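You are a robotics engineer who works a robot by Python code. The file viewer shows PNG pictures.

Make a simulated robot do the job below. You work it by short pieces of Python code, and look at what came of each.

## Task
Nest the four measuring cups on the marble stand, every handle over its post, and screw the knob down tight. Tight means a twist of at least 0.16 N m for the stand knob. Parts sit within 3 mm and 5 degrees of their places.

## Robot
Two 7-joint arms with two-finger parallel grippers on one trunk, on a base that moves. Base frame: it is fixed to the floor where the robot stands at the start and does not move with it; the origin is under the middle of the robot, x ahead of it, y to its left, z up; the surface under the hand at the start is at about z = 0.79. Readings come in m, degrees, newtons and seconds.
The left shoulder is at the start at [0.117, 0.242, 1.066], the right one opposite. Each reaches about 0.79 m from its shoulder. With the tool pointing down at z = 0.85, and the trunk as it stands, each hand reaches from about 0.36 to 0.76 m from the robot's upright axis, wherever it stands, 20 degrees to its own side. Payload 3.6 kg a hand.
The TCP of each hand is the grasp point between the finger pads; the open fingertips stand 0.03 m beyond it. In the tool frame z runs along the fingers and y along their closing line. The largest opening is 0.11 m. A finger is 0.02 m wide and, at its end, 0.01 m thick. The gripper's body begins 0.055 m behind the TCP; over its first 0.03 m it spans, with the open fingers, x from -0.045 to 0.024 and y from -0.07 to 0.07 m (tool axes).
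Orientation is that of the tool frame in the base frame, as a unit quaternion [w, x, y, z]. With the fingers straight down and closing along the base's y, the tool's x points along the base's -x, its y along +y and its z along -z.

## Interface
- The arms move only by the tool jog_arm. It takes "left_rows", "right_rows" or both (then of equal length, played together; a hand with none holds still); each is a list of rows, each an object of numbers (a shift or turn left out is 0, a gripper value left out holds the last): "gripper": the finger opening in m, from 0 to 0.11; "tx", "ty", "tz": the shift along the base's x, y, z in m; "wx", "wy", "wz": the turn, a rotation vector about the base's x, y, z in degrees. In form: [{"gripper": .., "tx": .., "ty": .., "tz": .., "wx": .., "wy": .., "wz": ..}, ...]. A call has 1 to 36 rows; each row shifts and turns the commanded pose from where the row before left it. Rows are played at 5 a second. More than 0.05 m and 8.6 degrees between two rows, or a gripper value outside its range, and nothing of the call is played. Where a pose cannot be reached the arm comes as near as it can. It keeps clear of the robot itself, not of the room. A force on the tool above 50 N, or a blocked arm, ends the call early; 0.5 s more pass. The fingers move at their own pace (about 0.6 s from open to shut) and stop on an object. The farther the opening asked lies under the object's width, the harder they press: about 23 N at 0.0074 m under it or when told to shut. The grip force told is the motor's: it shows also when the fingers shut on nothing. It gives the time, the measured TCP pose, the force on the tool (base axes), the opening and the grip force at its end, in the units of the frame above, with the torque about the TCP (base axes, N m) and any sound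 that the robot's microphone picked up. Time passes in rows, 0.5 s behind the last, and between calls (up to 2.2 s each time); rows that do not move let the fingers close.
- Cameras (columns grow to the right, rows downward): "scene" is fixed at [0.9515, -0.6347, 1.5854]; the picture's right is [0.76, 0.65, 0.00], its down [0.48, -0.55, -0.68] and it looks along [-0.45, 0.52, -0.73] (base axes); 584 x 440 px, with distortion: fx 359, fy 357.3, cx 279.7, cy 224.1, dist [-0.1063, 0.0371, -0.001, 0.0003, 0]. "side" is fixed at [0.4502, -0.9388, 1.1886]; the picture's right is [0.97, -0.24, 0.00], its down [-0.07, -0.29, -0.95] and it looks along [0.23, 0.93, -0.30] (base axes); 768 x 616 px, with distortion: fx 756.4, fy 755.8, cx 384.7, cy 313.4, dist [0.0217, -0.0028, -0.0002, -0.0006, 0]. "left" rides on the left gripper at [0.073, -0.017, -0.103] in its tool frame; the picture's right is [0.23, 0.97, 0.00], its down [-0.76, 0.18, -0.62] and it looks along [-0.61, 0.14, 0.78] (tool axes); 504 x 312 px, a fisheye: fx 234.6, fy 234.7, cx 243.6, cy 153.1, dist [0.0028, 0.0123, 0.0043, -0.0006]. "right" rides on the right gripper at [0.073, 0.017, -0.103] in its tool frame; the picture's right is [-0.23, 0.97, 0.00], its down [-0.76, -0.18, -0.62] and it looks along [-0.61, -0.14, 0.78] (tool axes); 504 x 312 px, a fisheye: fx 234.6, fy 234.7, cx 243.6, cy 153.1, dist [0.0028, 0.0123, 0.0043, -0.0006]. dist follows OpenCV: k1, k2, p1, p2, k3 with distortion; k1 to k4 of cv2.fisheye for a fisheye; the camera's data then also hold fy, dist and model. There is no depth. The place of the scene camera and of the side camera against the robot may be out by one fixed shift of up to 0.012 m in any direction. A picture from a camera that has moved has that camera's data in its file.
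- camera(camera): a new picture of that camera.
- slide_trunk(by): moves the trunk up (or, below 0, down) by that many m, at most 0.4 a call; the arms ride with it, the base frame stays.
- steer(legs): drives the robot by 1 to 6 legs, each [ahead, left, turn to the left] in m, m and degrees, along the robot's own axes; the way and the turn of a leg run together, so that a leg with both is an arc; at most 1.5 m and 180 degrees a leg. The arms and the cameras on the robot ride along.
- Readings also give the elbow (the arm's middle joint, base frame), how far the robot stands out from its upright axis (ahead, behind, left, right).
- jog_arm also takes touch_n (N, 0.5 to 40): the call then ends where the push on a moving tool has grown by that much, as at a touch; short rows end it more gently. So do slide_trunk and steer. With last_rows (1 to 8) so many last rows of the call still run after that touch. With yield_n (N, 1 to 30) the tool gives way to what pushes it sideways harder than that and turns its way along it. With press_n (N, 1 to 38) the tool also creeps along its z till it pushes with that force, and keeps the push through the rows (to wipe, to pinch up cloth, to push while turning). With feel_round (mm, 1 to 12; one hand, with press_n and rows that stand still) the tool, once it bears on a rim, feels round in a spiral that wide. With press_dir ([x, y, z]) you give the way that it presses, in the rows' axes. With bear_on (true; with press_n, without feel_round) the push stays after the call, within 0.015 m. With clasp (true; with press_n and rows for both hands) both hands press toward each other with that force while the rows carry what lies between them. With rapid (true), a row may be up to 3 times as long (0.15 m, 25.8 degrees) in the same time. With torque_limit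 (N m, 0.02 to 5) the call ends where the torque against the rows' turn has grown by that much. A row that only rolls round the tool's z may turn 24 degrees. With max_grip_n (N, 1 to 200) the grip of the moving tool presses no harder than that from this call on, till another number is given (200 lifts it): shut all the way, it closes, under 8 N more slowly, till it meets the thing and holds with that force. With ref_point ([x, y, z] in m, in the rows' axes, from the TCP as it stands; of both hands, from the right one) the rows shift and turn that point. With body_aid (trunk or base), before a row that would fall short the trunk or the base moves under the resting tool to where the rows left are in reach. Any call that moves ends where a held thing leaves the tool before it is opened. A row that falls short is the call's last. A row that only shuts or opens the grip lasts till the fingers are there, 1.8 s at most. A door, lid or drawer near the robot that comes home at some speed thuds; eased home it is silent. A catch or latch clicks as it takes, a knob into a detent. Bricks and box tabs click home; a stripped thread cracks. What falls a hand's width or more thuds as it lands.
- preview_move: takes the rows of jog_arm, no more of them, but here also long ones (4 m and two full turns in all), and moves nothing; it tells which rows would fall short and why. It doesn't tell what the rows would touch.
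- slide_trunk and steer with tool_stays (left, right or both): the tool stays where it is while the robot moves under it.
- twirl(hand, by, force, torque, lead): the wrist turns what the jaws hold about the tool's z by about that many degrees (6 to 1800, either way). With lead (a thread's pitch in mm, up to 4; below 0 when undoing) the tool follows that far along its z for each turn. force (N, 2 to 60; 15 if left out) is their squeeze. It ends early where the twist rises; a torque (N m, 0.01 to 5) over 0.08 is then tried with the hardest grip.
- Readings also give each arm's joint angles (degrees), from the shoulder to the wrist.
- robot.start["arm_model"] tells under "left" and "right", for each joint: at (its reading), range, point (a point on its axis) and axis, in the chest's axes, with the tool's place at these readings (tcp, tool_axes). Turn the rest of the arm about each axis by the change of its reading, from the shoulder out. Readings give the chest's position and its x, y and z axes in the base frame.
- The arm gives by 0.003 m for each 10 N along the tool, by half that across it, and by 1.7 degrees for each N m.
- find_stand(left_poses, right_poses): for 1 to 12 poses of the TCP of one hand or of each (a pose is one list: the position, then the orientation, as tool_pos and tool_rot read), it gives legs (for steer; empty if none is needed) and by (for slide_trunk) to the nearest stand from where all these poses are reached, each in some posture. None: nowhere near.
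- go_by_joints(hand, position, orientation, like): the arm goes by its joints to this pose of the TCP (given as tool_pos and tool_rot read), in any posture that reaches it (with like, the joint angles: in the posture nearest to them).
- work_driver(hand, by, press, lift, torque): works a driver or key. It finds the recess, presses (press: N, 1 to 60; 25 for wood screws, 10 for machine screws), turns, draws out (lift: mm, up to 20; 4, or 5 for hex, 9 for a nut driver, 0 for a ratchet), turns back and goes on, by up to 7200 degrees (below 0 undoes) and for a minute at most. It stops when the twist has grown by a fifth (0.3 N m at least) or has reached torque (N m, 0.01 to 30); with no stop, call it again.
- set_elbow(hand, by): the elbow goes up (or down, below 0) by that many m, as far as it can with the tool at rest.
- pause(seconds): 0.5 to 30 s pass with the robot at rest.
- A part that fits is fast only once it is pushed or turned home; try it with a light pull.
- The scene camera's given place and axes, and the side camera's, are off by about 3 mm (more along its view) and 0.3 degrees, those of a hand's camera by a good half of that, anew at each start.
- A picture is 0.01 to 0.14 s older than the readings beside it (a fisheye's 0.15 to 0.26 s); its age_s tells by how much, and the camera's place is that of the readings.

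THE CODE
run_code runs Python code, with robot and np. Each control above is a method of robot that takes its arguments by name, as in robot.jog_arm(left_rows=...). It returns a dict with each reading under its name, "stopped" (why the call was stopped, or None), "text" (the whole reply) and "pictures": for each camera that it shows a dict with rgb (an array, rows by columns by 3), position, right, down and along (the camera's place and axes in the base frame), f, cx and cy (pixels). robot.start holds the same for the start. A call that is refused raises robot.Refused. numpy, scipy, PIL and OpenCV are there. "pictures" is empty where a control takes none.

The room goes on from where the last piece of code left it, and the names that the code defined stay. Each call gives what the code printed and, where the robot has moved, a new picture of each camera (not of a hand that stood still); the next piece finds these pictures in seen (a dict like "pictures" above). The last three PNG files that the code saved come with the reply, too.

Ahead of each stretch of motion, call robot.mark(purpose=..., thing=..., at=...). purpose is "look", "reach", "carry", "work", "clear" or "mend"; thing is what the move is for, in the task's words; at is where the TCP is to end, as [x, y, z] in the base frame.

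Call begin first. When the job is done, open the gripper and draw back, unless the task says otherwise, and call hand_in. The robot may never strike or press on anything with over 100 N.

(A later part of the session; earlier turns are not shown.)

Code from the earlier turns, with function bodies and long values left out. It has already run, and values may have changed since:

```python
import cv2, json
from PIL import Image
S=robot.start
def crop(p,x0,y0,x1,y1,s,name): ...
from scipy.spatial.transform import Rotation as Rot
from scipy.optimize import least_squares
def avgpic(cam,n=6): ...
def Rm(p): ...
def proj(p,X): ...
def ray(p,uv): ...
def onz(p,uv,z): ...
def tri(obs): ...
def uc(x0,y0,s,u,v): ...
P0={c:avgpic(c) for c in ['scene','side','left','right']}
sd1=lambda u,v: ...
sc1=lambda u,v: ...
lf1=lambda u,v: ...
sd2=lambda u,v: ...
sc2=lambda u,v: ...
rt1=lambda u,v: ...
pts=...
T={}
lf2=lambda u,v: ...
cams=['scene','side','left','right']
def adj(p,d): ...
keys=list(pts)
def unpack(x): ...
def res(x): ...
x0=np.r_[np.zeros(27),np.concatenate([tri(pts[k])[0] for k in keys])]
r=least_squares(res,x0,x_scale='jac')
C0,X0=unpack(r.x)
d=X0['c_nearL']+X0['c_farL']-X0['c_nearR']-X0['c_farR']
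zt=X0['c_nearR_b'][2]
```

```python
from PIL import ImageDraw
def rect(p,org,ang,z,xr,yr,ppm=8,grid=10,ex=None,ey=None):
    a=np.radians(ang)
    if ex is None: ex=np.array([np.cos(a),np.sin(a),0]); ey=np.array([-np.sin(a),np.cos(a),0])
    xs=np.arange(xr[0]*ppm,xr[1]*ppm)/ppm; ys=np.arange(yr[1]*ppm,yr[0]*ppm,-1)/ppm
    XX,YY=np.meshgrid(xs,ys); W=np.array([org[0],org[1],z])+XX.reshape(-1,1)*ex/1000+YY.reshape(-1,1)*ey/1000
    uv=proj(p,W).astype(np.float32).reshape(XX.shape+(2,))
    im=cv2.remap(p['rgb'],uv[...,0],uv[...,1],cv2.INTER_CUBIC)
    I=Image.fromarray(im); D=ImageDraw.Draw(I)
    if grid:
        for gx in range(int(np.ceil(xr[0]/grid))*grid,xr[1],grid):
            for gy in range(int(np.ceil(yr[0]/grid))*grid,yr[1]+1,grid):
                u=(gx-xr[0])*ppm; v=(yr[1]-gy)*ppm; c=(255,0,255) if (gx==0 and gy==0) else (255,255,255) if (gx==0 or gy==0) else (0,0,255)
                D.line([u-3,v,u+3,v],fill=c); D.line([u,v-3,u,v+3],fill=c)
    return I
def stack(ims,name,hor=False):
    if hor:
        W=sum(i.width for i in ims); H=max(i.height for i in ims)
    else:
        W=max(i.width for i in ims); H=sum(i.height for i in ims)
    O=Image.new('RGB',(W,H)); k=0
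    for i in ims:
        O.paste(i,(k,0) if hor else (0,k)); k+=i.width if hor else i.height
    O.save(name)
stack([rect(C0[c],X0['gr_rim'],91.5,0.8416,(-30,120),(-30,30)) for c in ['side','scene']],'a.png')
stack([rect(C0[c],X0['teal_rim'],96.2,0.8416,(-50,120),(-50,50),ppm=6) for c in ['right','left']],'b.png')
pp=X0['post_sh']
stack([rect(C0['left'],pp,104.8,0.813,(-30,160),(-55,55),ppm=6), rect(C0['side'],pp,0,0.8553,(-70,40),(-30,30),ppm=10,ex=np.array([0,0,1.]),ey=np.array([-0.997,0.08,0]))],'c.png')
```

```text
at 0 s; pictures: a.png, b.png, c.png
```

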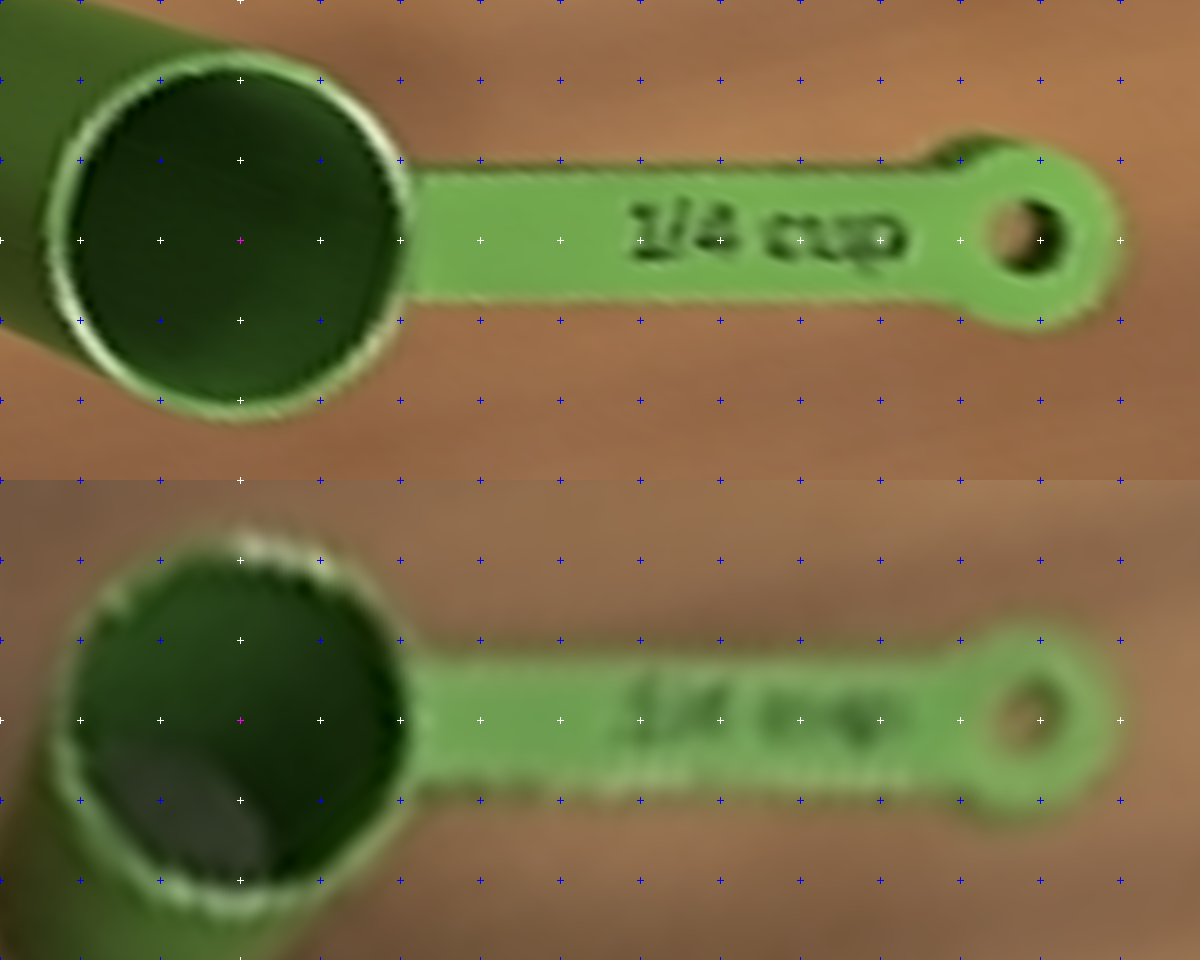

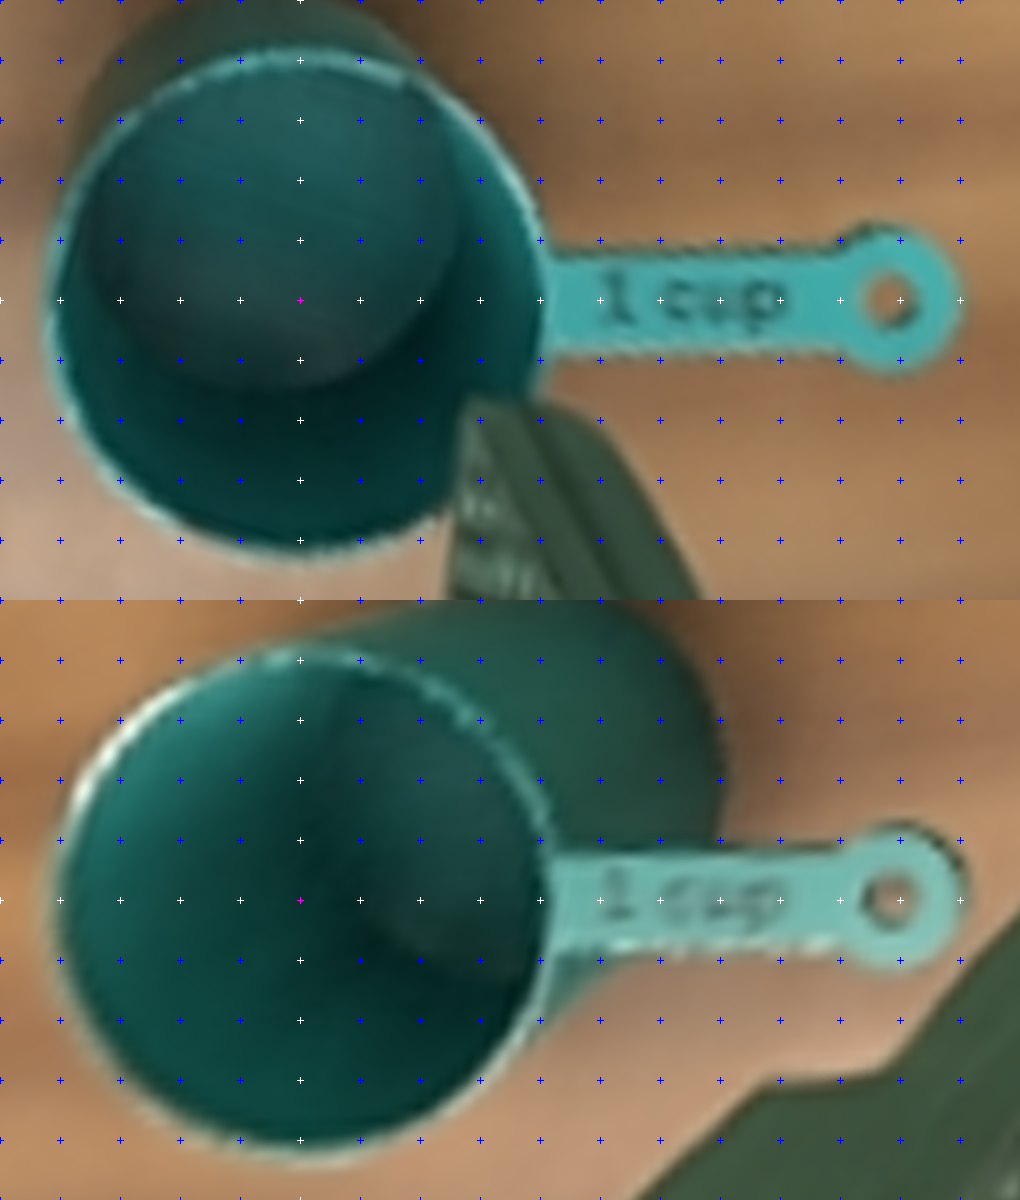

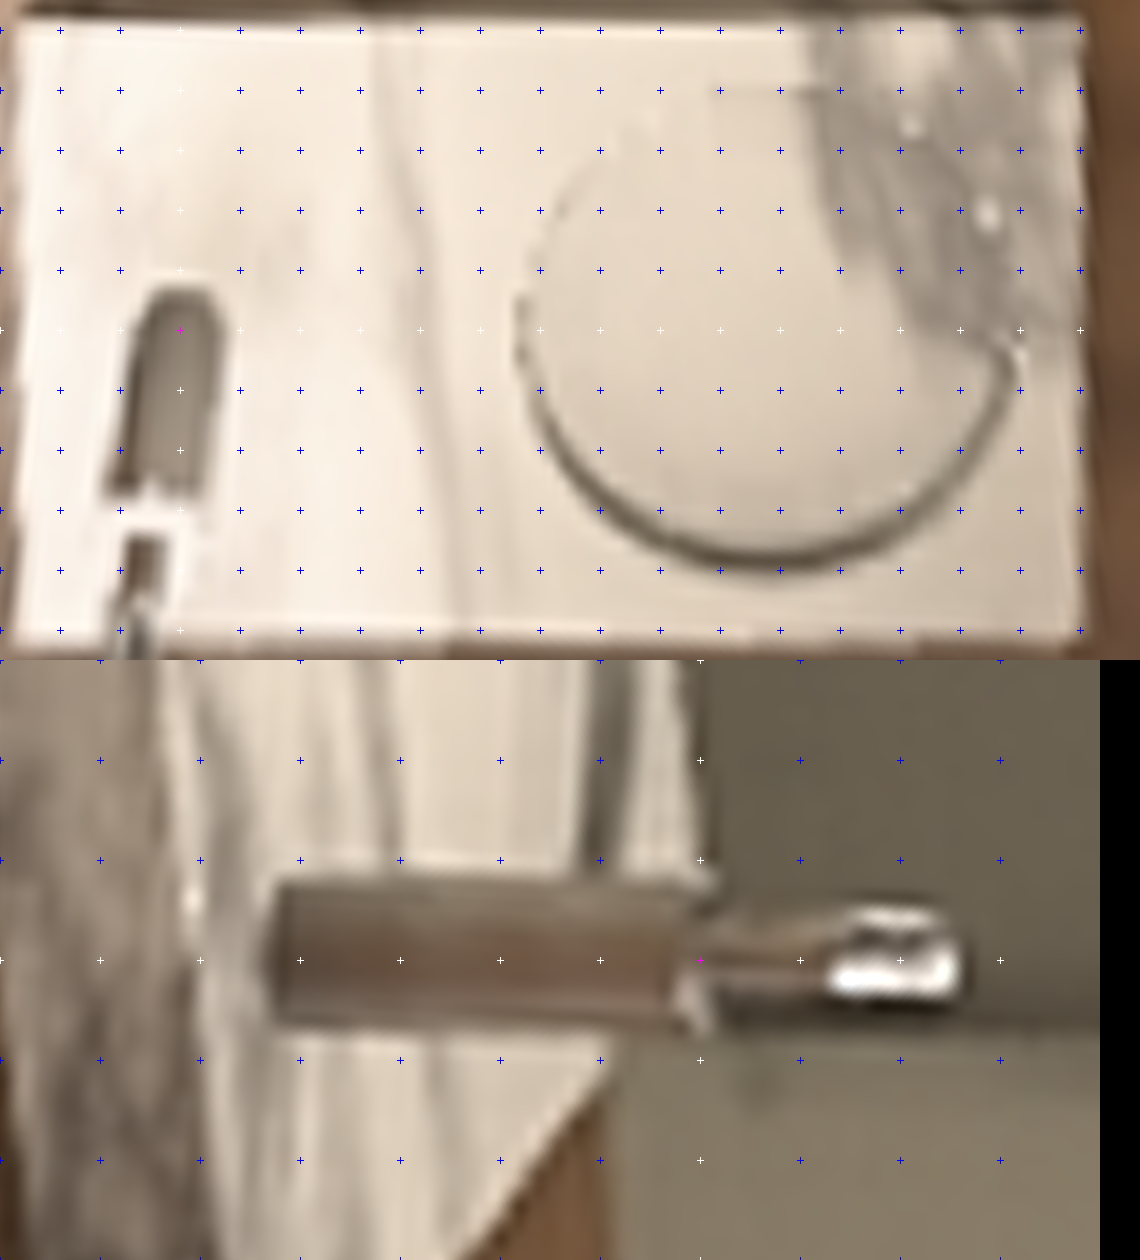

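```python
def Rh(h):
    a=np.radians(h); return Rot.from_matrix(np.array([[np.cos(a),np.sin(a),0],[np.sin(a),-np.cos(a),0],[0,0,-1]]))
def q_of(R): q=R.as_quat(); return [float(q[3]),float(q[0]),float(q[1]),float(q[2])]
def R_of(q): return Rot.from_quat([q[1],q[2],q[3],q[0]])
def dirv(h): a=np.radians(h); return np.array([np.cos(a),np.sin(a),0])
HEAD={'teal':96.2,'yel':112.5,'or':68.6,'gr':91.6}
GOFF=0.038
ZH=0.8416
def gpos(c): g=X0[c+'_hole']-GOFF*dirv(HEAD[c]); g[2]=ZH+0.024; return g
POST=np.array([0.5441,0.3099,0.880]); HS=284.8
place=POST-GOFF*dirv(HS); place[2]=0.8576+0.024
def P7(p,h): return [float(v) for v in p]+q_of(Rh(h))
up=np.array([0,0,0.07])
for c in ['teal','yel','or']:
    print(c,gpos(c),robot.find_stand(left_poses=[P7(gpos(c),HEAD[c]),P7(gpos(c)+up,HEAD[c]),P7(place,HS),P7(place+up,HS)])['text'])
L=[P7(gpos(c)+u*up,HEAD[c]) for c in ['teal','yel','or'] for u in (0,1)]+[P7(place,HS),P7(place+up,HS)]
kn=np.array([0.8988,-0.3194,0.83])
print('green R',robot.find_stand(right_poses=[P7(gpos('gr'),HEAD['gr'])])['text'])
print('place R',robot.find_stand(right_poses=[P7(place,HS),P7(place+up,HS)])['text'])
print('knob R',robot.find_stand(right_poses=[P7(kn,195)])['text'])
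print('knob+post R',robot.find_stand(right_poses=[P7(kn,195),P7(POST+[0,0,.06],195)])['text'])
print('all',robot.find_stand(left_poses=L,right_poses=[P7(kn,195),P7(POST+[0,0,.06],195),P7(gpos('gr'),HEAD['gr']),P7(place,HS),P7(place+up,HS)])['text'])
```

```text
teal [0.4616 0.1002 0.8656] legs: []
by: 0.0
yel [0.6604 0.3759 0.8656] legs: [[0.075, 0.075, 0.0]]
by: 0.0
or [0.7303 0.2085 0.8656] legs: [[0.15, -0.075, 0.0]]
by: 0.0
green R legs: [[0.075, 0.0, 0.0]]
by: 0.0
place R legs: [[0.075, 0.225, 0.0], [0.0, 0.0, 15.0]]
by: 0.0
knob R legs: [[0.15, -0.15, 0.0], [0.0, 0.0, 30.0]]
by: -0.1
knob+post R legs: [[0.15, -0.15, 0.0], [0.0, 0.0, 60.0]]
by: -0.1
all legs: None
by: None
at 0 s; pictures: scene, side
```

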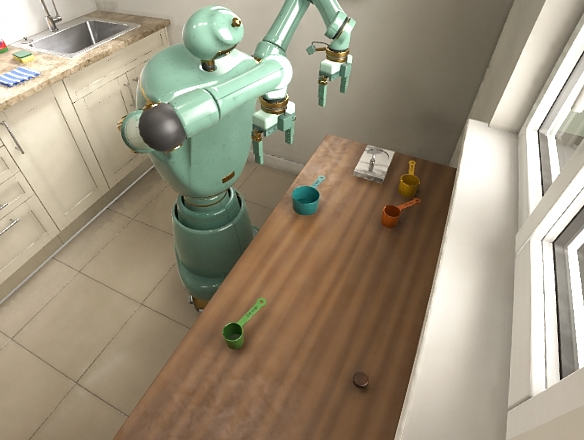

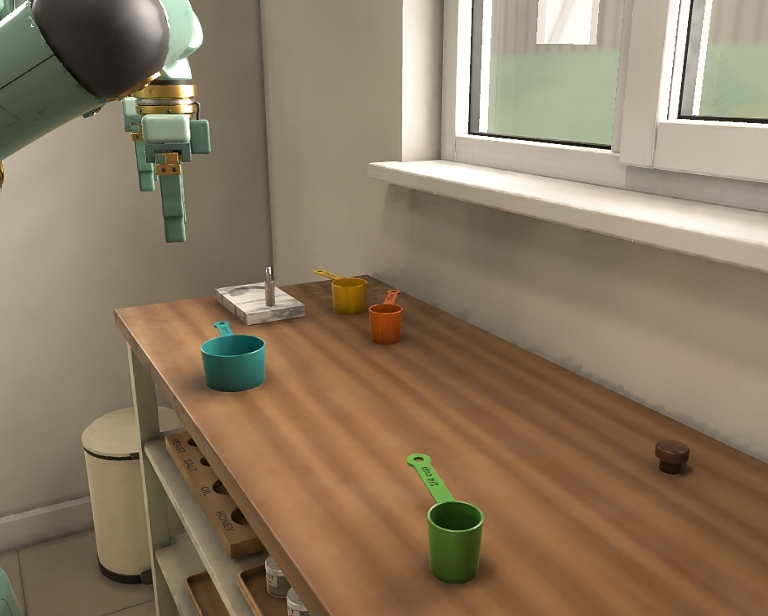

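```python
for uv,z in [((200,310),0.0),((191,298),0.05),((198,303),0.06),((258,240),0.15),((258,240),0.22)]: print(uv,onz(C0['scene'],uv,z))
AM=S['arm_model']
def fk(hand,q,allp=False):
    m=AM[hand]; R=np.eye(3); t=np.zeros(3); ps=[]; ax=[]
    for i in range(7):
        a=np.array(m['axis'][i]); a/=np.linalg.norm(a); p=np.array(m['point'][i])
        ps.append(R@p+t); ax.append(R@a)
        Ri=Rot.from_rotvec(a*np.radians(q[i]-m['at'][i])).as_matrix()
        t=R@(p-Ri@p)+t; R=R@Ri
    tcp=R@np.array(m['tcp'])+t; Rt=R@np.array(m['tool_axes']).T
    return (tcp,Rt,np.array(ps),np.array(ax)) if allp else (tcp,Rt)
CP=np.array(S['chest position']); CA=np.array(S['chest axes']).T
for h in ['left','right']:
    p,R=fk(h,AM[h]['at']); print(CP+CA@p,(CA@R).round(3))
def chest(x,y,hd,dz=0):
    Rz=Rot.from_euler('z',hd,degrees=True).as_matrix(); return Rz@CP+[x,y,dz],Rz@CA
def ik(hand,q,p,R,ch,it=60):
    q=np.array(q,float); rg=np.array(AM[hand]['range']); pc=ch[1].T@(p-ch[0]); Rc=ch[1].T@R.as_matrix()
    for k in range(it):
        t,Rt,ps,ax=fk(hand,q,True); e=np.r_[pc-t,0.3*Rot.from_matrix(Rc@Rt.T).as_rotvec()]
        if np.linalg.norm(e)<1e-5: break
        J=np.r_[np.cross(ax,t-ps).T,0.3*ax.T]
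        for _ in range(3):
            dq=J.T@np.linalg.solve(J@J.T+1e-4*np.eye(6),e)
            bad=((q>=rg[:,1]-1e-6)&(dq>0))|((q<=rg[:,0]+1e-6)&(dq<0))
            if not bad.any(): break
            J[:,bad]=0
        q=np.clip(q+np.clip(np.degrees(dq),-10,10),rg[:,0],rg[:,1])
    return q,np.linalg.norm(e)
def simpath(hand,q,wps,ch,n=12):
    for (p0,h0),(p1,h1) in zip(wps[:-1],wps[1:]):
        em=0
        for s in np.linspace(0,1,n+1)[1:]:
            q,e=ik(hand,q,np.array(p0)*(1-s)+np.array(p1)*s,Rh(h0*(1-s)+h1*s),ch); em=max(em,e)
        print(np.round(p1,3),round(h1),q.round(0),'err',round(e,4),round(em,4))
    return q
for b in [(0,0,0),(0.085,0.02,15)]:
    ch=chest(*b); q=AM['left']['at']; p0=ch[0]+ch[1]@fk('left',q)[0]; print(b)
    w=[(p0,180+b[2])]
    for c in ['teal','yel','or']: w+=[(gpos(c),HEAD[c]),(gpos(c)+up,HEAD[c]),(place+up,HS)]
    simpath('left',q,w,ch)
crop(P0['scene'],165,180,275,320,7,'a.png'); crop(P0['side'],0,300,340,616,3,'b.png')
```

```text
(200, 310) [ 0.0621 -0.214   0.    ]
(191, 298) [ 0.0051 -0.2122  0.05  ]
(198, 303) [ 0.0588 -0.2107  0.06  ]
(258, 240) [0.0595 0.2228 0.15  ]
(258, 240) [0.1026 0.1809 0.22  ]
[0.3661 0.3026 1.0539] [[-1.    -0.001  0.001]
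 [-0.001  1.     0.   ]
 [-0.001  0.    -1.   ]]
[ 0.4101 -0.0338  1.0437] [[-1. -0. -0.]
 [-0.  1.  0.]
 [ 0.  0. -1.]]
(0, 0, 0)
[0.462 0.1   0.866] 96 [-66. 147.  79. 116. 122. -96.  28.] err 0.0078 0.0078
[0.462 0.1   0.936] 96 [ -66.  147.   92.  115.  136. -113.   35.] err 0.0174 0.0174
[0.534 0.347 0.952] 285 [-34. 125.  49.  98. 140. -97. 168.] err 0.0 0.0
[0.66  0.376 0.866] 112 [-66. 141.  69.  55. 134. -97. -24.] err 0.0 0.0
[0.66  0.376 0.936] 112 [ -59.  142.   69.   53.  141. -107.  -21.] err 0.0 0.0
[0.534 0.347 0.952] 285 [-17. 147.  13.  98. 157. -69. 141.] err 0.0 0.0
[0.73  0.209 0.866] 69 [-66. 147.  74.  68. 126. -88. -52.] err 0.0814 0.0814
[0.73  0.209 0.936] 69 [ -66.  147.   85.   67.  127. -102.  -46.] err 0.0795 0.0808
[0.534 0.347 0.952] 285 [-27. 130.  37.  98. 143. -89. 162.] err 0.0 0.0628
(0.085, 0.02, 15)
[0.462 0.1   0.866] 96 [-66. 147.  81. 131. 117. -86.  23.] err 0.1022 0.1022
[0.462 0.1   0.936] 96 [-56. 147.  80. 131. 128. -85.  17.] err 0.1208 0.1208
[0.534 0.347 0.952] 285 [-39. 141.  57. 105. 141. -90. 172.] err 0.0 0.1102
[0.66  0.376 0.866] 112 [-66. 147.  75.  77. 127. -94. -12.] err 0.0287 0.0287
[0.66  0.376 0.936] 112 [ -66.  147.   87.   76.  132. -110.   -4.] err 0.0267 0.0281
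[0.534 0.347 0.952] 285 [-33. 145.  49. 105. 143. -83. 166.] err 0.0 0.0194
[0.73  0.209 0.866] 69 [-66. 147.  78.  93. 118. -80. -44.] err 0.1522 0.1522
[0.73  0.209 0.936] 69 [-66. 147.  87.  92. 123. -91. -40.] err 0.1497 0.1517
[0.534 0.347 0.952] 285 [-39. 141.  57. 105. 141. -90. 172.] err 0.0 0.1328
at 0 s; pictures: a.png, b.png
```

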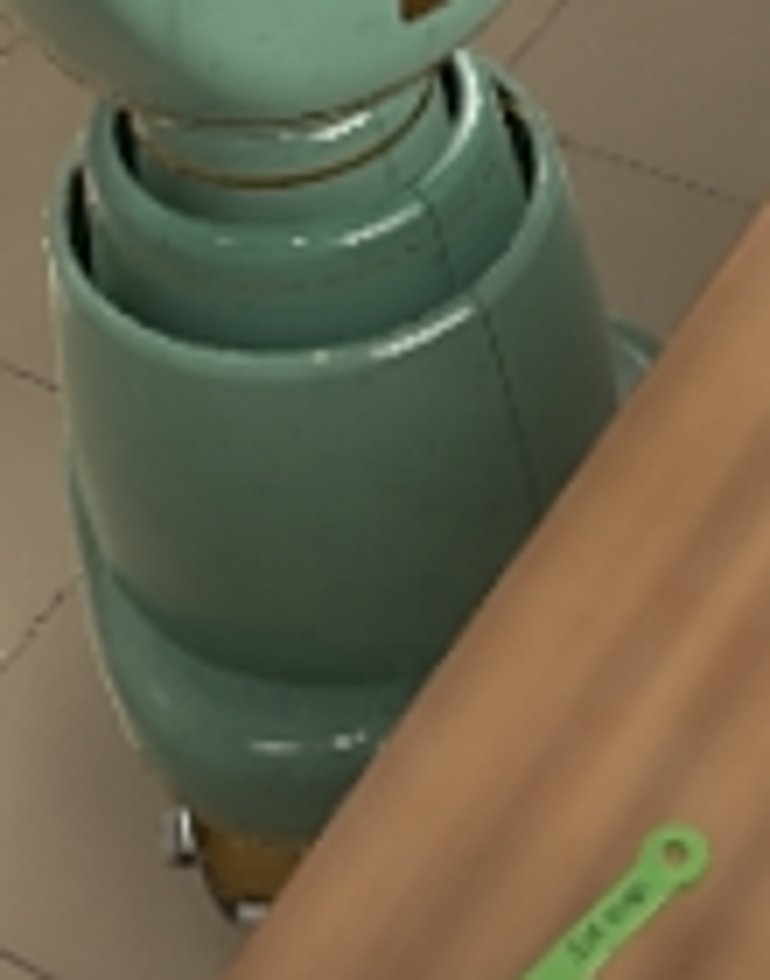

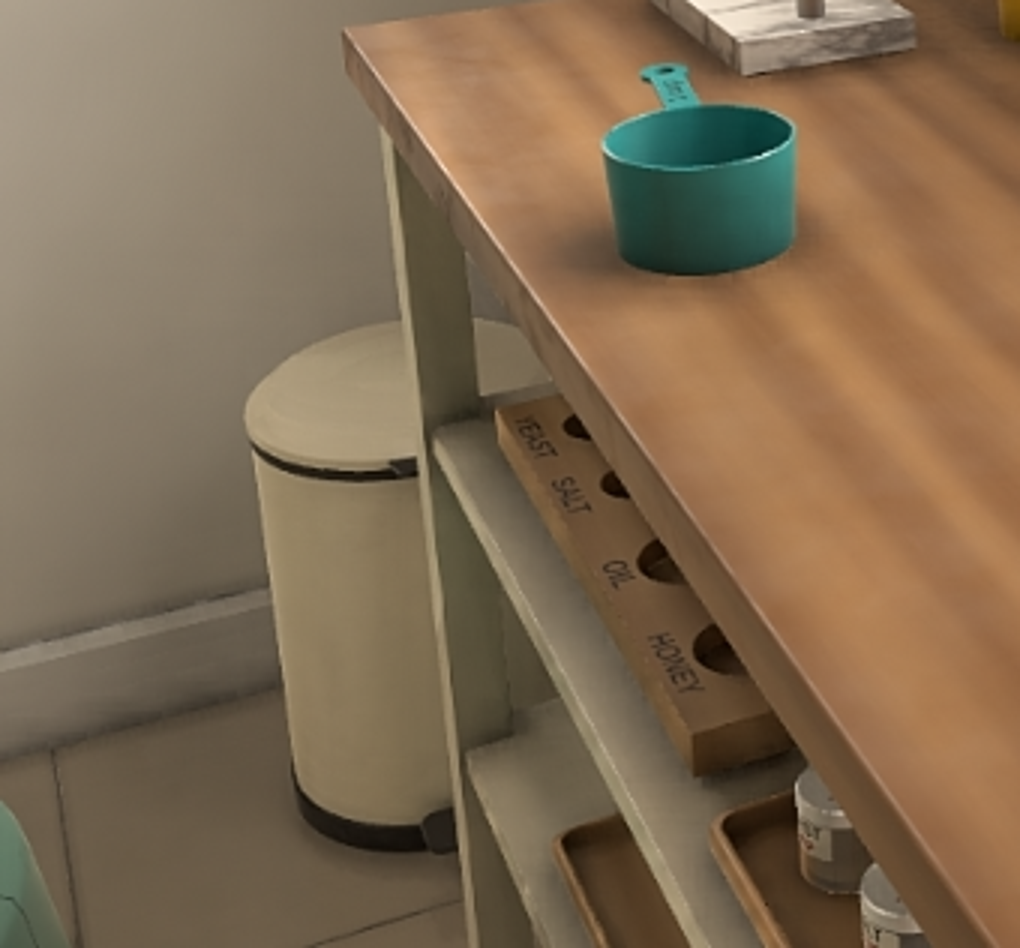

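```python
NV=dirv(14.9); TV=dirv(104.9)
def nt(p): return np.array([p@NV,p@TV,p[2]])
# sill front edge
for uv in [(369,164),(600,206),(767,237)]: print('side',nt(onz(C0['side'],uv,1.028)))
for uv in [(468,120),(440,280),(411,438)]: print('scene',nt(onz(C0['scene'],uv,1.028)))
print('wall foot',nt(onz(C0['side'],(0,551),0)),nt(onz(C0['side'],(92,531),0)),'bin',nt(onz(C0['side'],(125,584),0)))
print('cabinet',nt(onz(C0['scene'],(60,241),0)),nt(onz(C0['scene'],(150,165),0)))
kn=np.array([0.8988,-0.3194,0.833])
tg={'teal':gpos('teal'),'yel':gpos('yel'),'or':gpos('or'),'gr':gpos('gr'),'place':place,'knob':kn}
for n0,t0,hd in [(0.08,-0.1,55),(0.08,-0.12,60),(0.09,-0.1,50),(0.07,-0.15,65),(0.1,-0.1,45)]:
    b=n0*NV+t0*TV; ch=chest(b[0],b[1],hd); sh=ch[0]+ch[1]@np.array(AM['right']['point'][1])
    print(n0,t0,hd,b[:2],{k:round(float(np.linalg.norm((v-sh)[:2])),3) for k,v in tg.items()})
b=0.08*NV-0.12*TV; hd=57; ch=chest(b[0],b[1],hd); q=AM['right']['at']; p0=ch[0]+ch[1]@fk('right',q)[0]; print(p0)
w=[(p0,180+hd)]
for c in ['teal','yel','or','gr']: w+=[(gpos(c),HEAD[c]),(gpos(c)+up,HEAD[c]),(place+up,HS-360)]
w+=[(kn,-150),(POST+[0,0,.06],0)]
simpath('right',q,w,ch)
def rows_to(p0,R0,p1,R1,n=1):
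    d=(np.array(p1)-p0)/n; w=np.degrees((R1*R0.inv()).as_rotvec())/n
    return [dict(tx=d[0],ty=d[1],tz=d[2],wx=w[0],wy=w[1],wz=w[2])]*n
pr=np.array(S['right_tool_pos']); Rr=R_of(S['right_tool_rot'])
print(robot.preview_move(right_rows=rows_to(pr,Rr,gpos('teal'),Rh(96.2),6))['text'])
```

```text
side [0.8514 0.2621 1.028 ]
side [ 0.8792 -0.3151  1.028 ]
side [ 0.8856 -0.543   1.028 ]
scene [0.8509 0.2564 1.028 ]
scene [ 0.8574 -0.3867  1.028 ]
scene [ 0.8667 -0.6787  1.028 ]
wall foot [0.122  0.9684 0.    ] [0.3451 0.9466 0.    ] bin [0.3801 0.6682 0.    ]
cabinet [-1.0167 -0.2193  0.    ] [-0.9988  0.6013  0.    ]
0.08 -0.1 55 [ 0.103  -0.0761] {'teal': 0.238, 'yel': 0.575, 'or': 0.488, 'gr': 0.353, 'place': 0.495, 'knob': 0.567}
0.08 -0.12 60 [ 0.1082 -0.0954] {'teal': 0.232, 'yel': 0.567, 'or': 0.48, 'gr': 0.351, 'place': 0.488, 'knob': 0.561}
0.09 -0.1 50 [ 0.1127 -0.0735] {'teal': 0.256, 'yel': 0.59, 'or': 0.499, 'gr': 0.336, 'place': 0.512, 'knob': 0.556}
0.07 -0.15 65 [ 0.1062 -0.127 ] {'teal': 0.24, 'yel': 0.575, 'or': 0.486, 'gr': 0.346, 'place': 0.496, 'knob': 0.559}
0.1 -0.1 45 [ 0.1224 -0.0709] {'teal': 0.273, 'yel': 0.606, 'or': 0.511, 'gr': 0.321, 'place': 0.53, 'knob': 0.547}
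[0.3599 0.2302 1.0437]
[0.462 0.1   0.866] 96 [ 107.   54.  -94.  143. -125.  106.   16.] err 0.0 0.0
[0.462 0.1   0.936] 96 [ 116.   54.  -86.  142. -114.  113.   12.] err 0.0 0.0
[0.534 0.347 0.952] -75 [ 106.   21.  -76.   76. -141.  131.  139.] err 0.0 0.0
[0.66  0.376 0.866] 112 [ 110.   16. -106.   43. -107.  100.  -62.] err 0.0 0.0
[0.66  0.376 0.936] 112 [ 117.   15. -108.   40. -107.  109.  -67.] err 0.0 0.0
[0.534 0.347 0.952] -75 [ 107.   21.  -77.   76. -139.  130.  140.] err 0.0 0.0
[0.73  0.209 0.866] 69 [ 112.   52. -102.   82. -116.  101.  -14.] err 0.0 0.0
[0.73  0.209 0.936] 69 [ 121.   52. -103.   81. -116.  111.  -19.] err 0.0 0.0
[0.534 0.347 0.952] -75 [ 106.   21.  -76.   76. -141.  131.  140.] err 0.0 0.0
[ 0.623 -0.365  0.866] 92 [  25.  147. -103.  122.  -13.   28. -137.] err 0.0 0.043
[ 0.623 -0.365  0.936] 92 [   3.  147. -104.  115.   16.   50. -172.] err 0.034 0.034
[0.534 0.347 0.952] -75 [ -24.  147.  -97.  144.   70.   65. -162.] err 0.8277 0.8277
[ 0.899 -0.319  0.833] -150 [-10. 115. -58.  55. -22.  67. 114.] err 0.0 0.8076
[0.544 0.31  0.94 ] 0 [ -66.  147.   90.   91. -120.  113.   78.] err 0.0145 0.0145
every row is in reach
at 0 s; pictures: scene, side
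```

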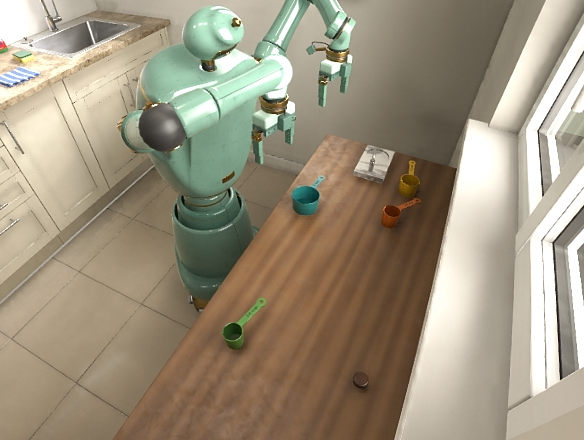

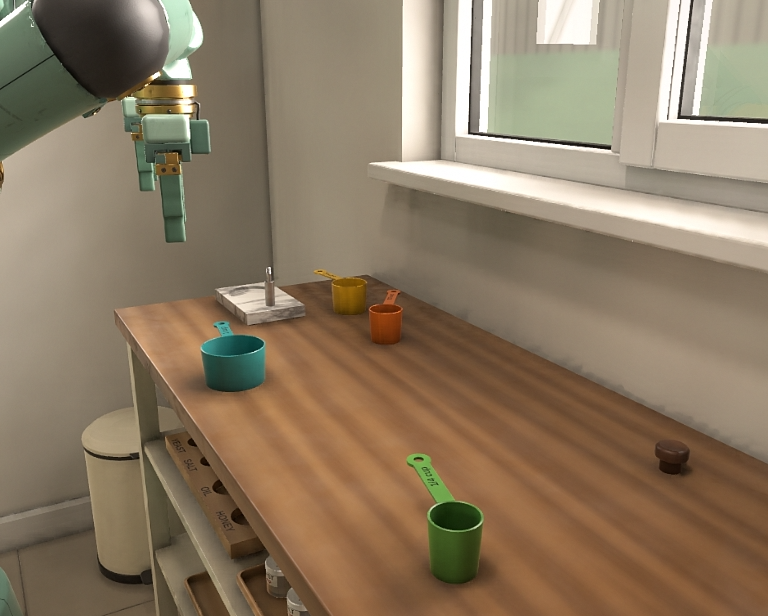

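```python
def arc(sh,p0,h0,p1,h1,n=6):
    a0=np.arctan2(*(p0-sh)[1::-1]); a1=np.arctan2(*(p1-sh)[1::-1]); r0=np.linalg.norm((p0-sh)[:2]); r1=np.linalg.norm((p1-sh)[:2]); out=[]
    for s in np.linspace(0,1,n+1)[1:]:
        a=a0+(a1-a0)*s; r=r0+(r1-r0)*s; r-= (0.5*(r0+r1)-0.33)*np.sin(np.pi*s); out.append((np.array([sh[0]+r*np.cos(a),sh[1]+r*np.sin(a),p0[2]+(p1[2]-p0[2])*s]),h0+(h1-h0)*s))
    return out
for n0,t0,hd in [(0.09,-0.09,50)]:
    b=n0*NV+t0*TV; ch=chest(b[0],b[1],hd); sh=ch[0]+ch[1]@np.array(AM['right']['point'][1]); print(sh,nt(sh),{k:round(float(np.linalg.norm((v-sh)[:2])),3) for k,v in tg.items()})
    q=[106,21,-76,76,-141,131,140]
    w=[(place+up,-75)]+arc(sh,place+up,-75,gpos('gr'),92,4)+arc(sh,gpos('gr')+up,92,place+up,-75,4)+arc(sh,place+up,-75,kn,-140,4)+arc(sh,kn,-140,POST+[0,0,.05],-60,4)
    simpath('right',q,w,ch,5)
crop(P0['side'],355,140,768,300,3,'a.png'); crop(P0['scene'],380,100,584,440,3,'b.png'); crop(P0['scene'],240,0,365,170,6,'c.png')
```

```text
[ 0.3706 -0.1299  1.0652] [ 0.3247 -0.2208  1.0652] {'teal': 0.247, 'yel': 0.583, 'or': 0.494, 'gr': 0.344, 'place': 0.504, 'knob': 0.561}
[0.663 0.139 0.93 ] -33 [ 106.   58.  -81.  108. -129.  123.   90.] err 0.0 0.0
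[ 0.691 -0.05   0.909] 8 [ 108.   94.  -85.  124. -126.  118.   32.] err 0.0 0.0
[ 0.678 -0.209  0.887] 50 [ 100.  125.  -85.  128. -121.  107.  -31.] err 0.0 0.0
[ 0.623 -0.365  0.866] 92 [  41.  147.  -94.  122.  -55.   38. -104.] err 0.0 0.0
[ 0.678 -0.209  0.94 ] 50 [ 65. 133. -60. 126. -95.  87. -29.] err 0.0 0.0
[ 0.691 -0.05   0.944] 8 [  43.  101.  -20.  123. -114.  111.   34.] err 0.0 0.0
[0.663 0.139 0.948] -33 [  86.   52.  -50.  107. -164.  158.   64.] err 0.0 0.0
[0.534 0.347 0.952] -75 [  98.   12.  -63.   76. -164.  147.  125.] err 0.0 0.0
[0.62  0.15  0.922] -91 [  82.   49.  -51.  114. -161.  154.  135.] err 0.0 0.0
[0.668 0.013 0.892] -108 [  46.   72.  -19.  125. -150.  141.  144.] err 0.0 0.0
[ 0.774 -0.109  0.863] -124 [  -7.   73.   34.  107. -151.  132.  133.] err 0.0 0.0
[ 0.899 -0.319  0.833] -140 [  -5.   78.   36.   53. -147.  116.  108.] err 0.0 0.0
[ 0.777 -0.113  0.857] -120 [  -7.   72.   34.  106. -152.  132.  128.] err 0.0 0.0
[0.671 0.006 0.882] -100 [  42.   74.  -17.  125. -146.  134.  140.] err 0.0 0.0
[0.621 0.133 0.906] -80 [  78.   52.  -49.  117. -159.  150.  126.] err 0.0 0.0
[0.544 0.31  0.93 ] -60 [  94.   19.  -63.   87. -161.  146.  114.] err 0.0 0.0
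at 0 s; pictures: a.png, b.png, c.png
```

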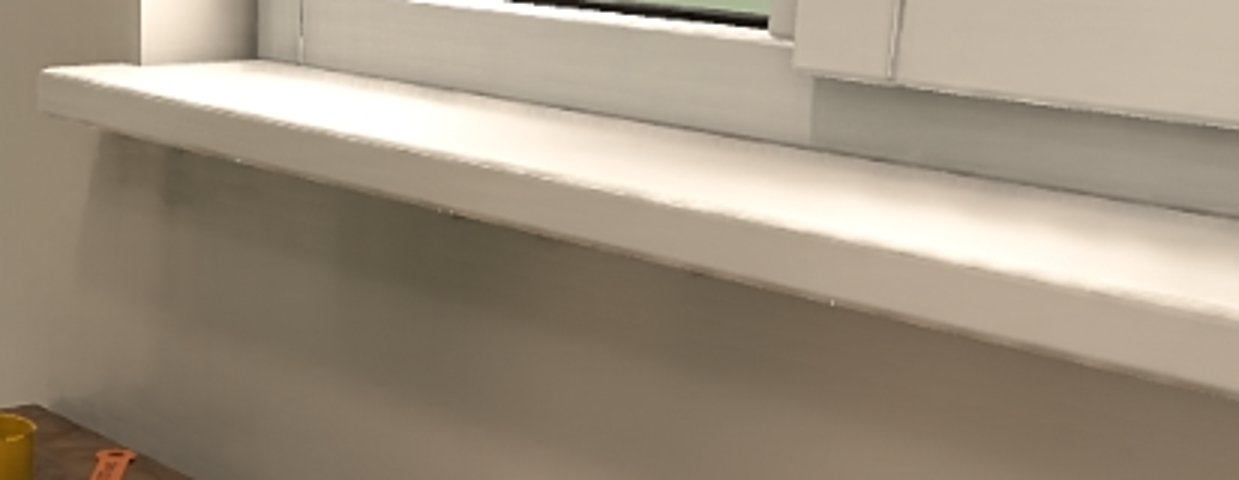

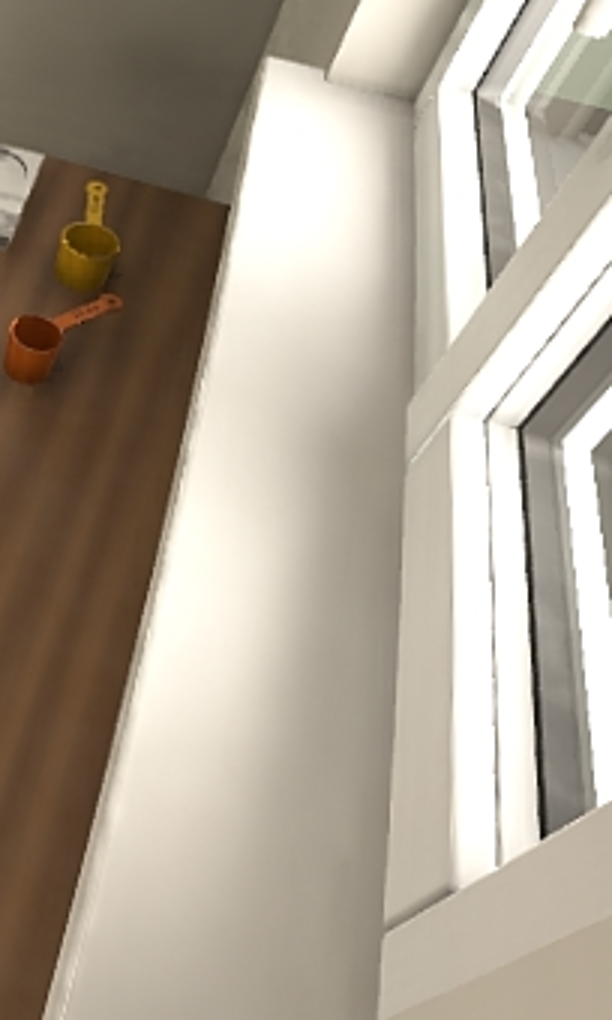

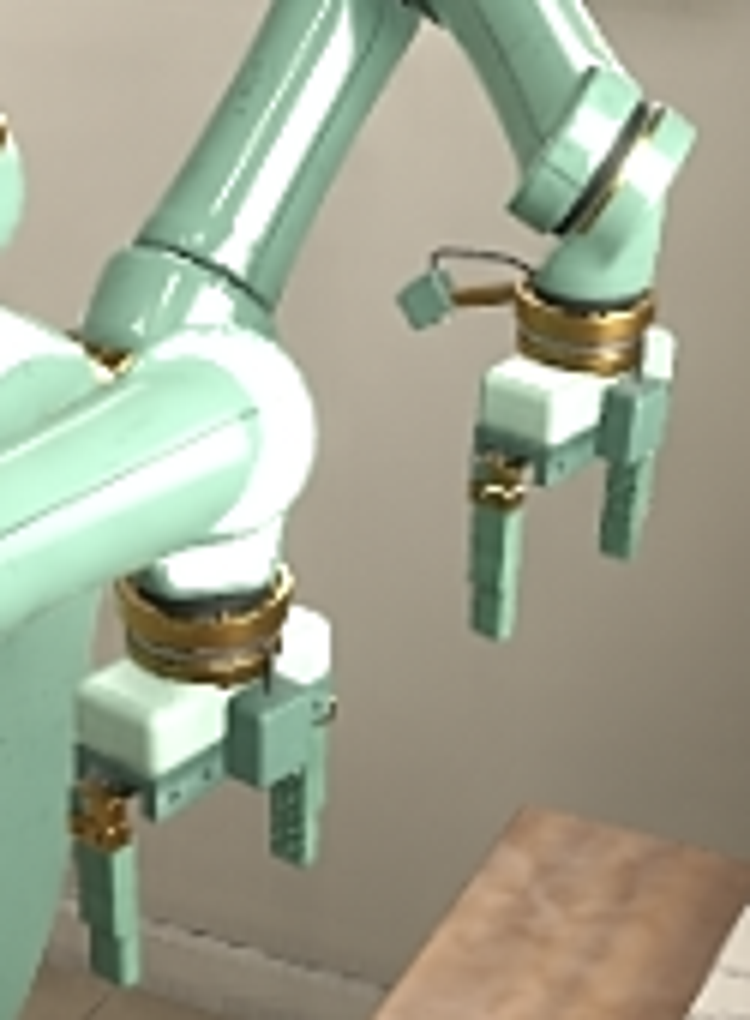

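```python
ST={'r':S}
def cur():
    r=ST['r']; return np.array(r['right_tool_pos']),R_of(r['right_tool_rot'])
def headof(R): x=R.as_matrix()[:,0]; return np.degrees(np.arctan2(x[1],x[0]))
def show(r):
    ST['r']=r; p,R=cur()
    print('t',r['clock'],'stop',r['stopped'],'p',p,'h %.2f'%headof(R),'zax',R.as_matrix()[:,2],'F',r['right_ft_force'],'T',r['right_wrist_torque'],'open',r['right_opening'],r['right_finger_force'],'q',r['right_joint angles'])
    ex={k:v for k,v in r.items() if k not in S}
    if ex: print('   ',ex)
def profile(n,e=3):
    v=np.ones(n); e=min(e,n//2)
    for i in range(e): v[i]=v[-1-i]=np.sin((i+.7)/(e+.7)*np.pi/2)**1.5
    return np.r_[0,np.cumsum(v)/v.sum()]
def rows_from(ps,Rs,gs=None):
    rows=[]
    for i in range(1,len(ps)):
        d=ps[i]-ps[i-1]; w=np.degrees((Rs[i]*Rs[i-1].inv()).as_rotvec())
        row=dict(tx=float(d[0]),ty=float(d[1]),tz=float(d[2]),wx=float(w[0]),wy=float(w[1]),wz=float(w[2]))
        if gs is not None and gs[i] is not None: row['gripper']=float(gs[i])
        rows.append(row)
    return rows
from math import comb
def plan(p1,dh,ctrl=(),g=None,vmax=0.035,wmax=8.4,hr=(0,1),nmin=2,start=None,gfrom=0):
    p0,R0=start or cur(); h0=headof(R0); tilt=(R0*Rh(h0).inv()).as_rotvec()
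    cp=np.array([p0,*ctrl,p1],float); m=len(cp)-1
    u=np.linspace(0,1,400); B=sum(comb(m,k)*(u**k*(1-u)**(m-k))[:,None]*cp[k] for k in range(m+1))
    L=np.r_[0,np.cumsum(np.linalg.norm(np.diff(B,axis=0),axis=1))]+u*1e-9
    for n in range(nmin,120):
        s=profile(n); ps=np.array([np.interp(s*L[-1],L,B[:,k]) for k in range(3)]).T
        sh=np.clip((s-hr[0])/(hr[1]-hr[0]),0,1)
        Rs=[Rot.from_rotvec(tilt*(1-a))*Rh(h0+dh*a) for a in sh]
        if np.linalg.norm(np.diff(ps,axis=0),axis=1).max()<=vmax and abs(np.diff(sh)*dh).max()<=wmax: break
    gs=[g if a>=gfrom else None for a in s]
    return rows_from(ps,Rs,gs)
def wrap(a): return (a+180)%360-180
def go(rows,**k):
    r=robot.jog_arm(right_rows=rows,**k); show(r); return r
def mark(purpose,thing,at): robot.mark(purpose=purpose,thing=thing,at=[float(v) for v in at])
def snap(cams=('right',),n=4):
    o={c:avgpic(c,n) for c in cams}; o['pose']=cur(); return o
tgt=gpos('teal')+[0,0,0.032]
rows=plan(tgt,wrap(96.2-headof(cur()[1])),ctrl=[tgt+[0,0,0.07]],g=0.04)
print(len(rows),robot.preview_move(right_rows=rows)['text'])
mark('reach','1 cup measuring cup (teal), its handle',gpos('teal'))
go(rows)
V1=snap(('right','side','scene'))
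stack([rect(V1['right'],X0['teal_rim'],96.2,0.8416,(-10,120),(-45,45),ppm=8)],'a.png')
crop(V1['right'],0,0,504,312,2,'b.png')
```

```text
13 every row is in reach
t 3.7 stop None p [0.4615 0.1012 0.8975] h 96.49 zax [-0.0058  0.0025 -1.    ] F [-0.1, 0.7, 0.0] T [-0.01, -0.03, -0.01] open 0.0398 0.0 q [115.9, -5.1, -97.2, 83.6, -109.6, 100.0, -39.9]
    {"right joints allow a turn about the tool's z of": [230.0, -130.0]}
at 4 s; pictures: scene, right, side, a.png, b.png
```

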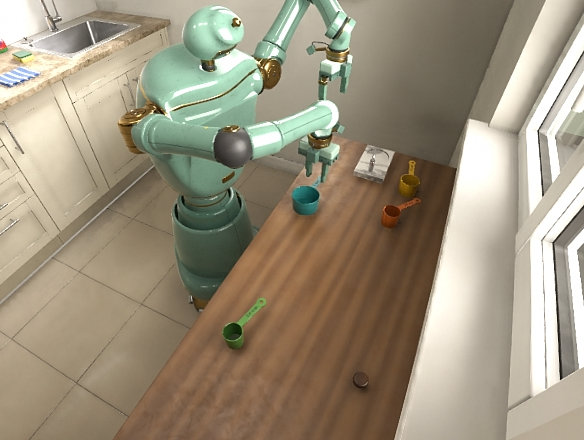

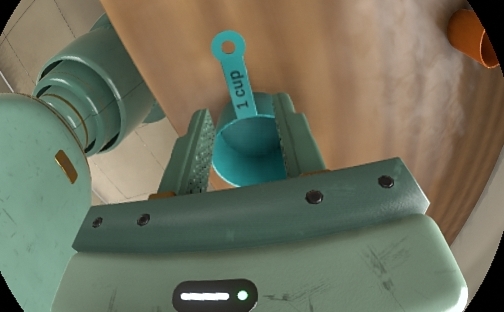

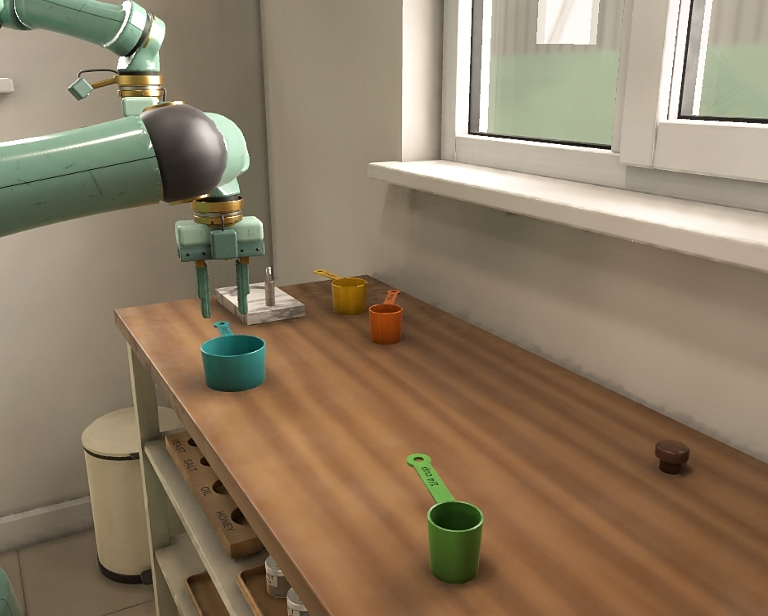

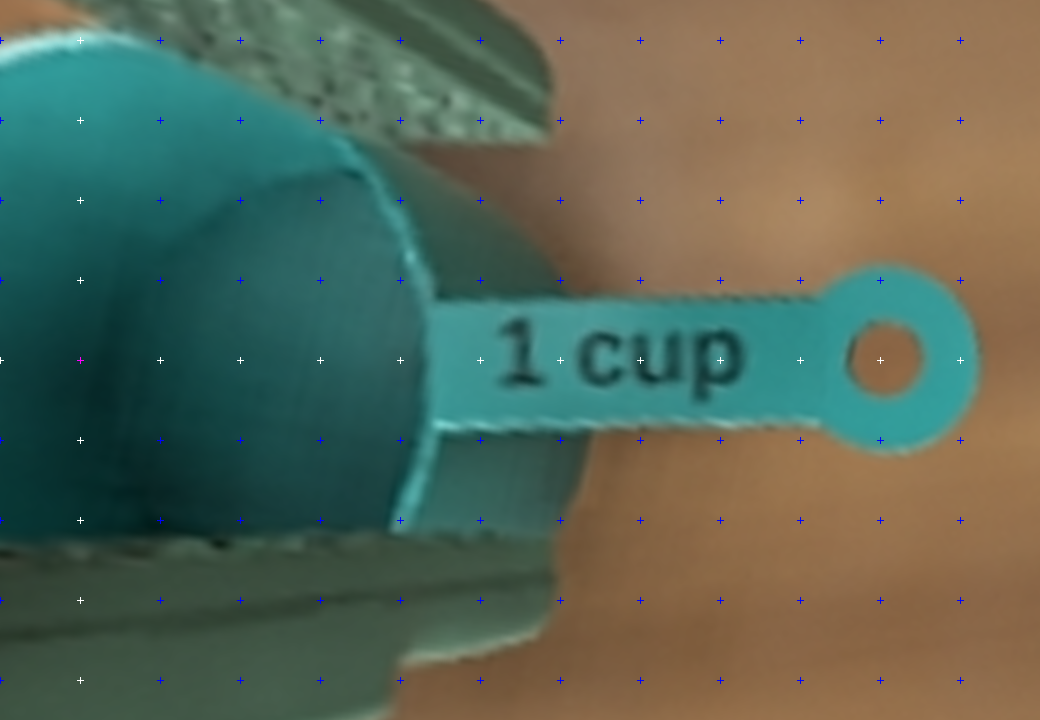

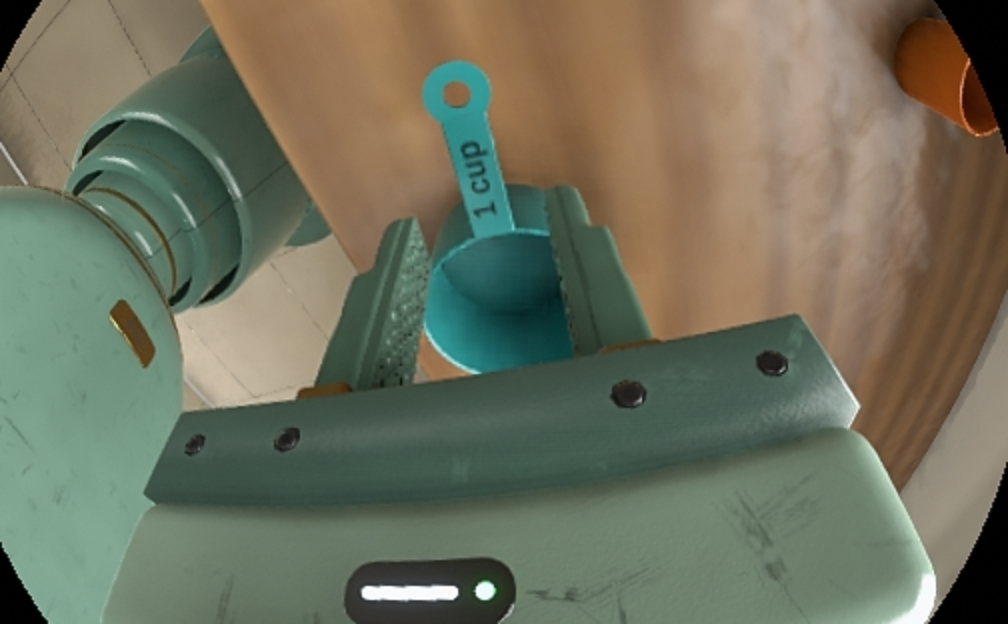

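```python
def fixed(V,c):
    q=dict(C0[c]); q['rgb']=V[c]['rgb']; q['f32']=V[c]['f32']; return q
def overlay(p,curves,box,s,name=None,col=(255,0,255)):
    x0,y0,x1,y1=box
    I=Image.fromarray(p['rgb']).crop(box).resize(((x1-x0)*s,(y1-y0)*s),Image.BICUBIC); D=ImageDraw.Draw(I)
    for cv in curves:
        uv=(proj(p,cv)-[x0,y0]+.5)*s-.5
        for u,v in uv: D.ellipse([u-1,v-1,u+1,v+1],fill=col)
    if name: I.save(name)
    return I
def tipbox(pose,op):
    p,R=pose; return p+R.apply([[x,s*(op/2+y),0.03] for x in(-.01,.01) for s in(-1,1) for y in (0,.01)])
print(ST['r']['text'])
r=robot.camera(camera='right'); print(r['text'])
stack([overlay(fixed(V1,'side'),[tipbox(V1['pose'],0.04)],(185,270,275,350),9),overlay(fixed(V1,'scene'),[tipbox(V1['pose'],0.04)],(295,150,345,200),14)],'a.png',True)
p,R=V1['pose']
overlay(V1['right'],[tipbox(V1['pose'],0.04),p+R.apply([[0.024,y,-0.055] for y in np.linspace(-.07,.07,29)])],(50,70,450,260),3,'b.png')
print(R.inv().apply(V1['right']['position']-p),R.inv().apply(Rm(V1['right'])))
```

```text
clock: 3.7
left_tool_pos: [0.3665, 0.304, 1.0538]
left_tool_rot: [0.0, -0.001, 1.0, 0.0]
left_ft_force: [0.6, -0.5, 0.6]
left_wrist_torque: [-0.01, 0.01, 0.0]
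left_opening: 0.11
left_finger_force: 0.1
left_joint angles: [20.6, 135.1, 14.2, 128.8, 163.9, -90.6, 63.5]
left_elbow: [0.1241, 0.4553, 1.2897]
right_tool_pos: [0.4615, 0.1012, 0.8975]
right_tool_rot: [-0.003, 0.666, 0.746, -0.001]
right_ft_force: [-0.1, 0.7, 0.0]
right_wrist_torque: [-0.01, -0.03, -0.01]
right_opening: 0.0398
right_finger_force: 0.0
right_joint angles: [115.9, -5.1, -97.2, 83.6, -109.6, 100.0, -39.9]
right_elbow: [0.4192, -0.1847, 1.1162]
right joints allow a turn about the tool's z of: [230.0, -130.0]
trunk travel left (down, up): [-0.184, 0.579]
robot x, y, heading: [0.0003, -0.0002, -0.1]
stands out: [0.521, 0.27, 0.535, 0.3]
chest position: [0.0982, -0.0001, 1.0703]
chest axes: [[0.9627, 0.0, -0.2707], [0.0, 1.0, -0.0002], [0.2707, 0.0002, 0.9627]]
taken
[ 0.0715  0.0182 -0.1033] [[-0.2259  0.9741 -0.0036]
 [-0.7604 -0.1787 -0.6244]
 [-0.6089 -0.1383  0.7811]]
at 4 s; pictures: a.png, b.png
```

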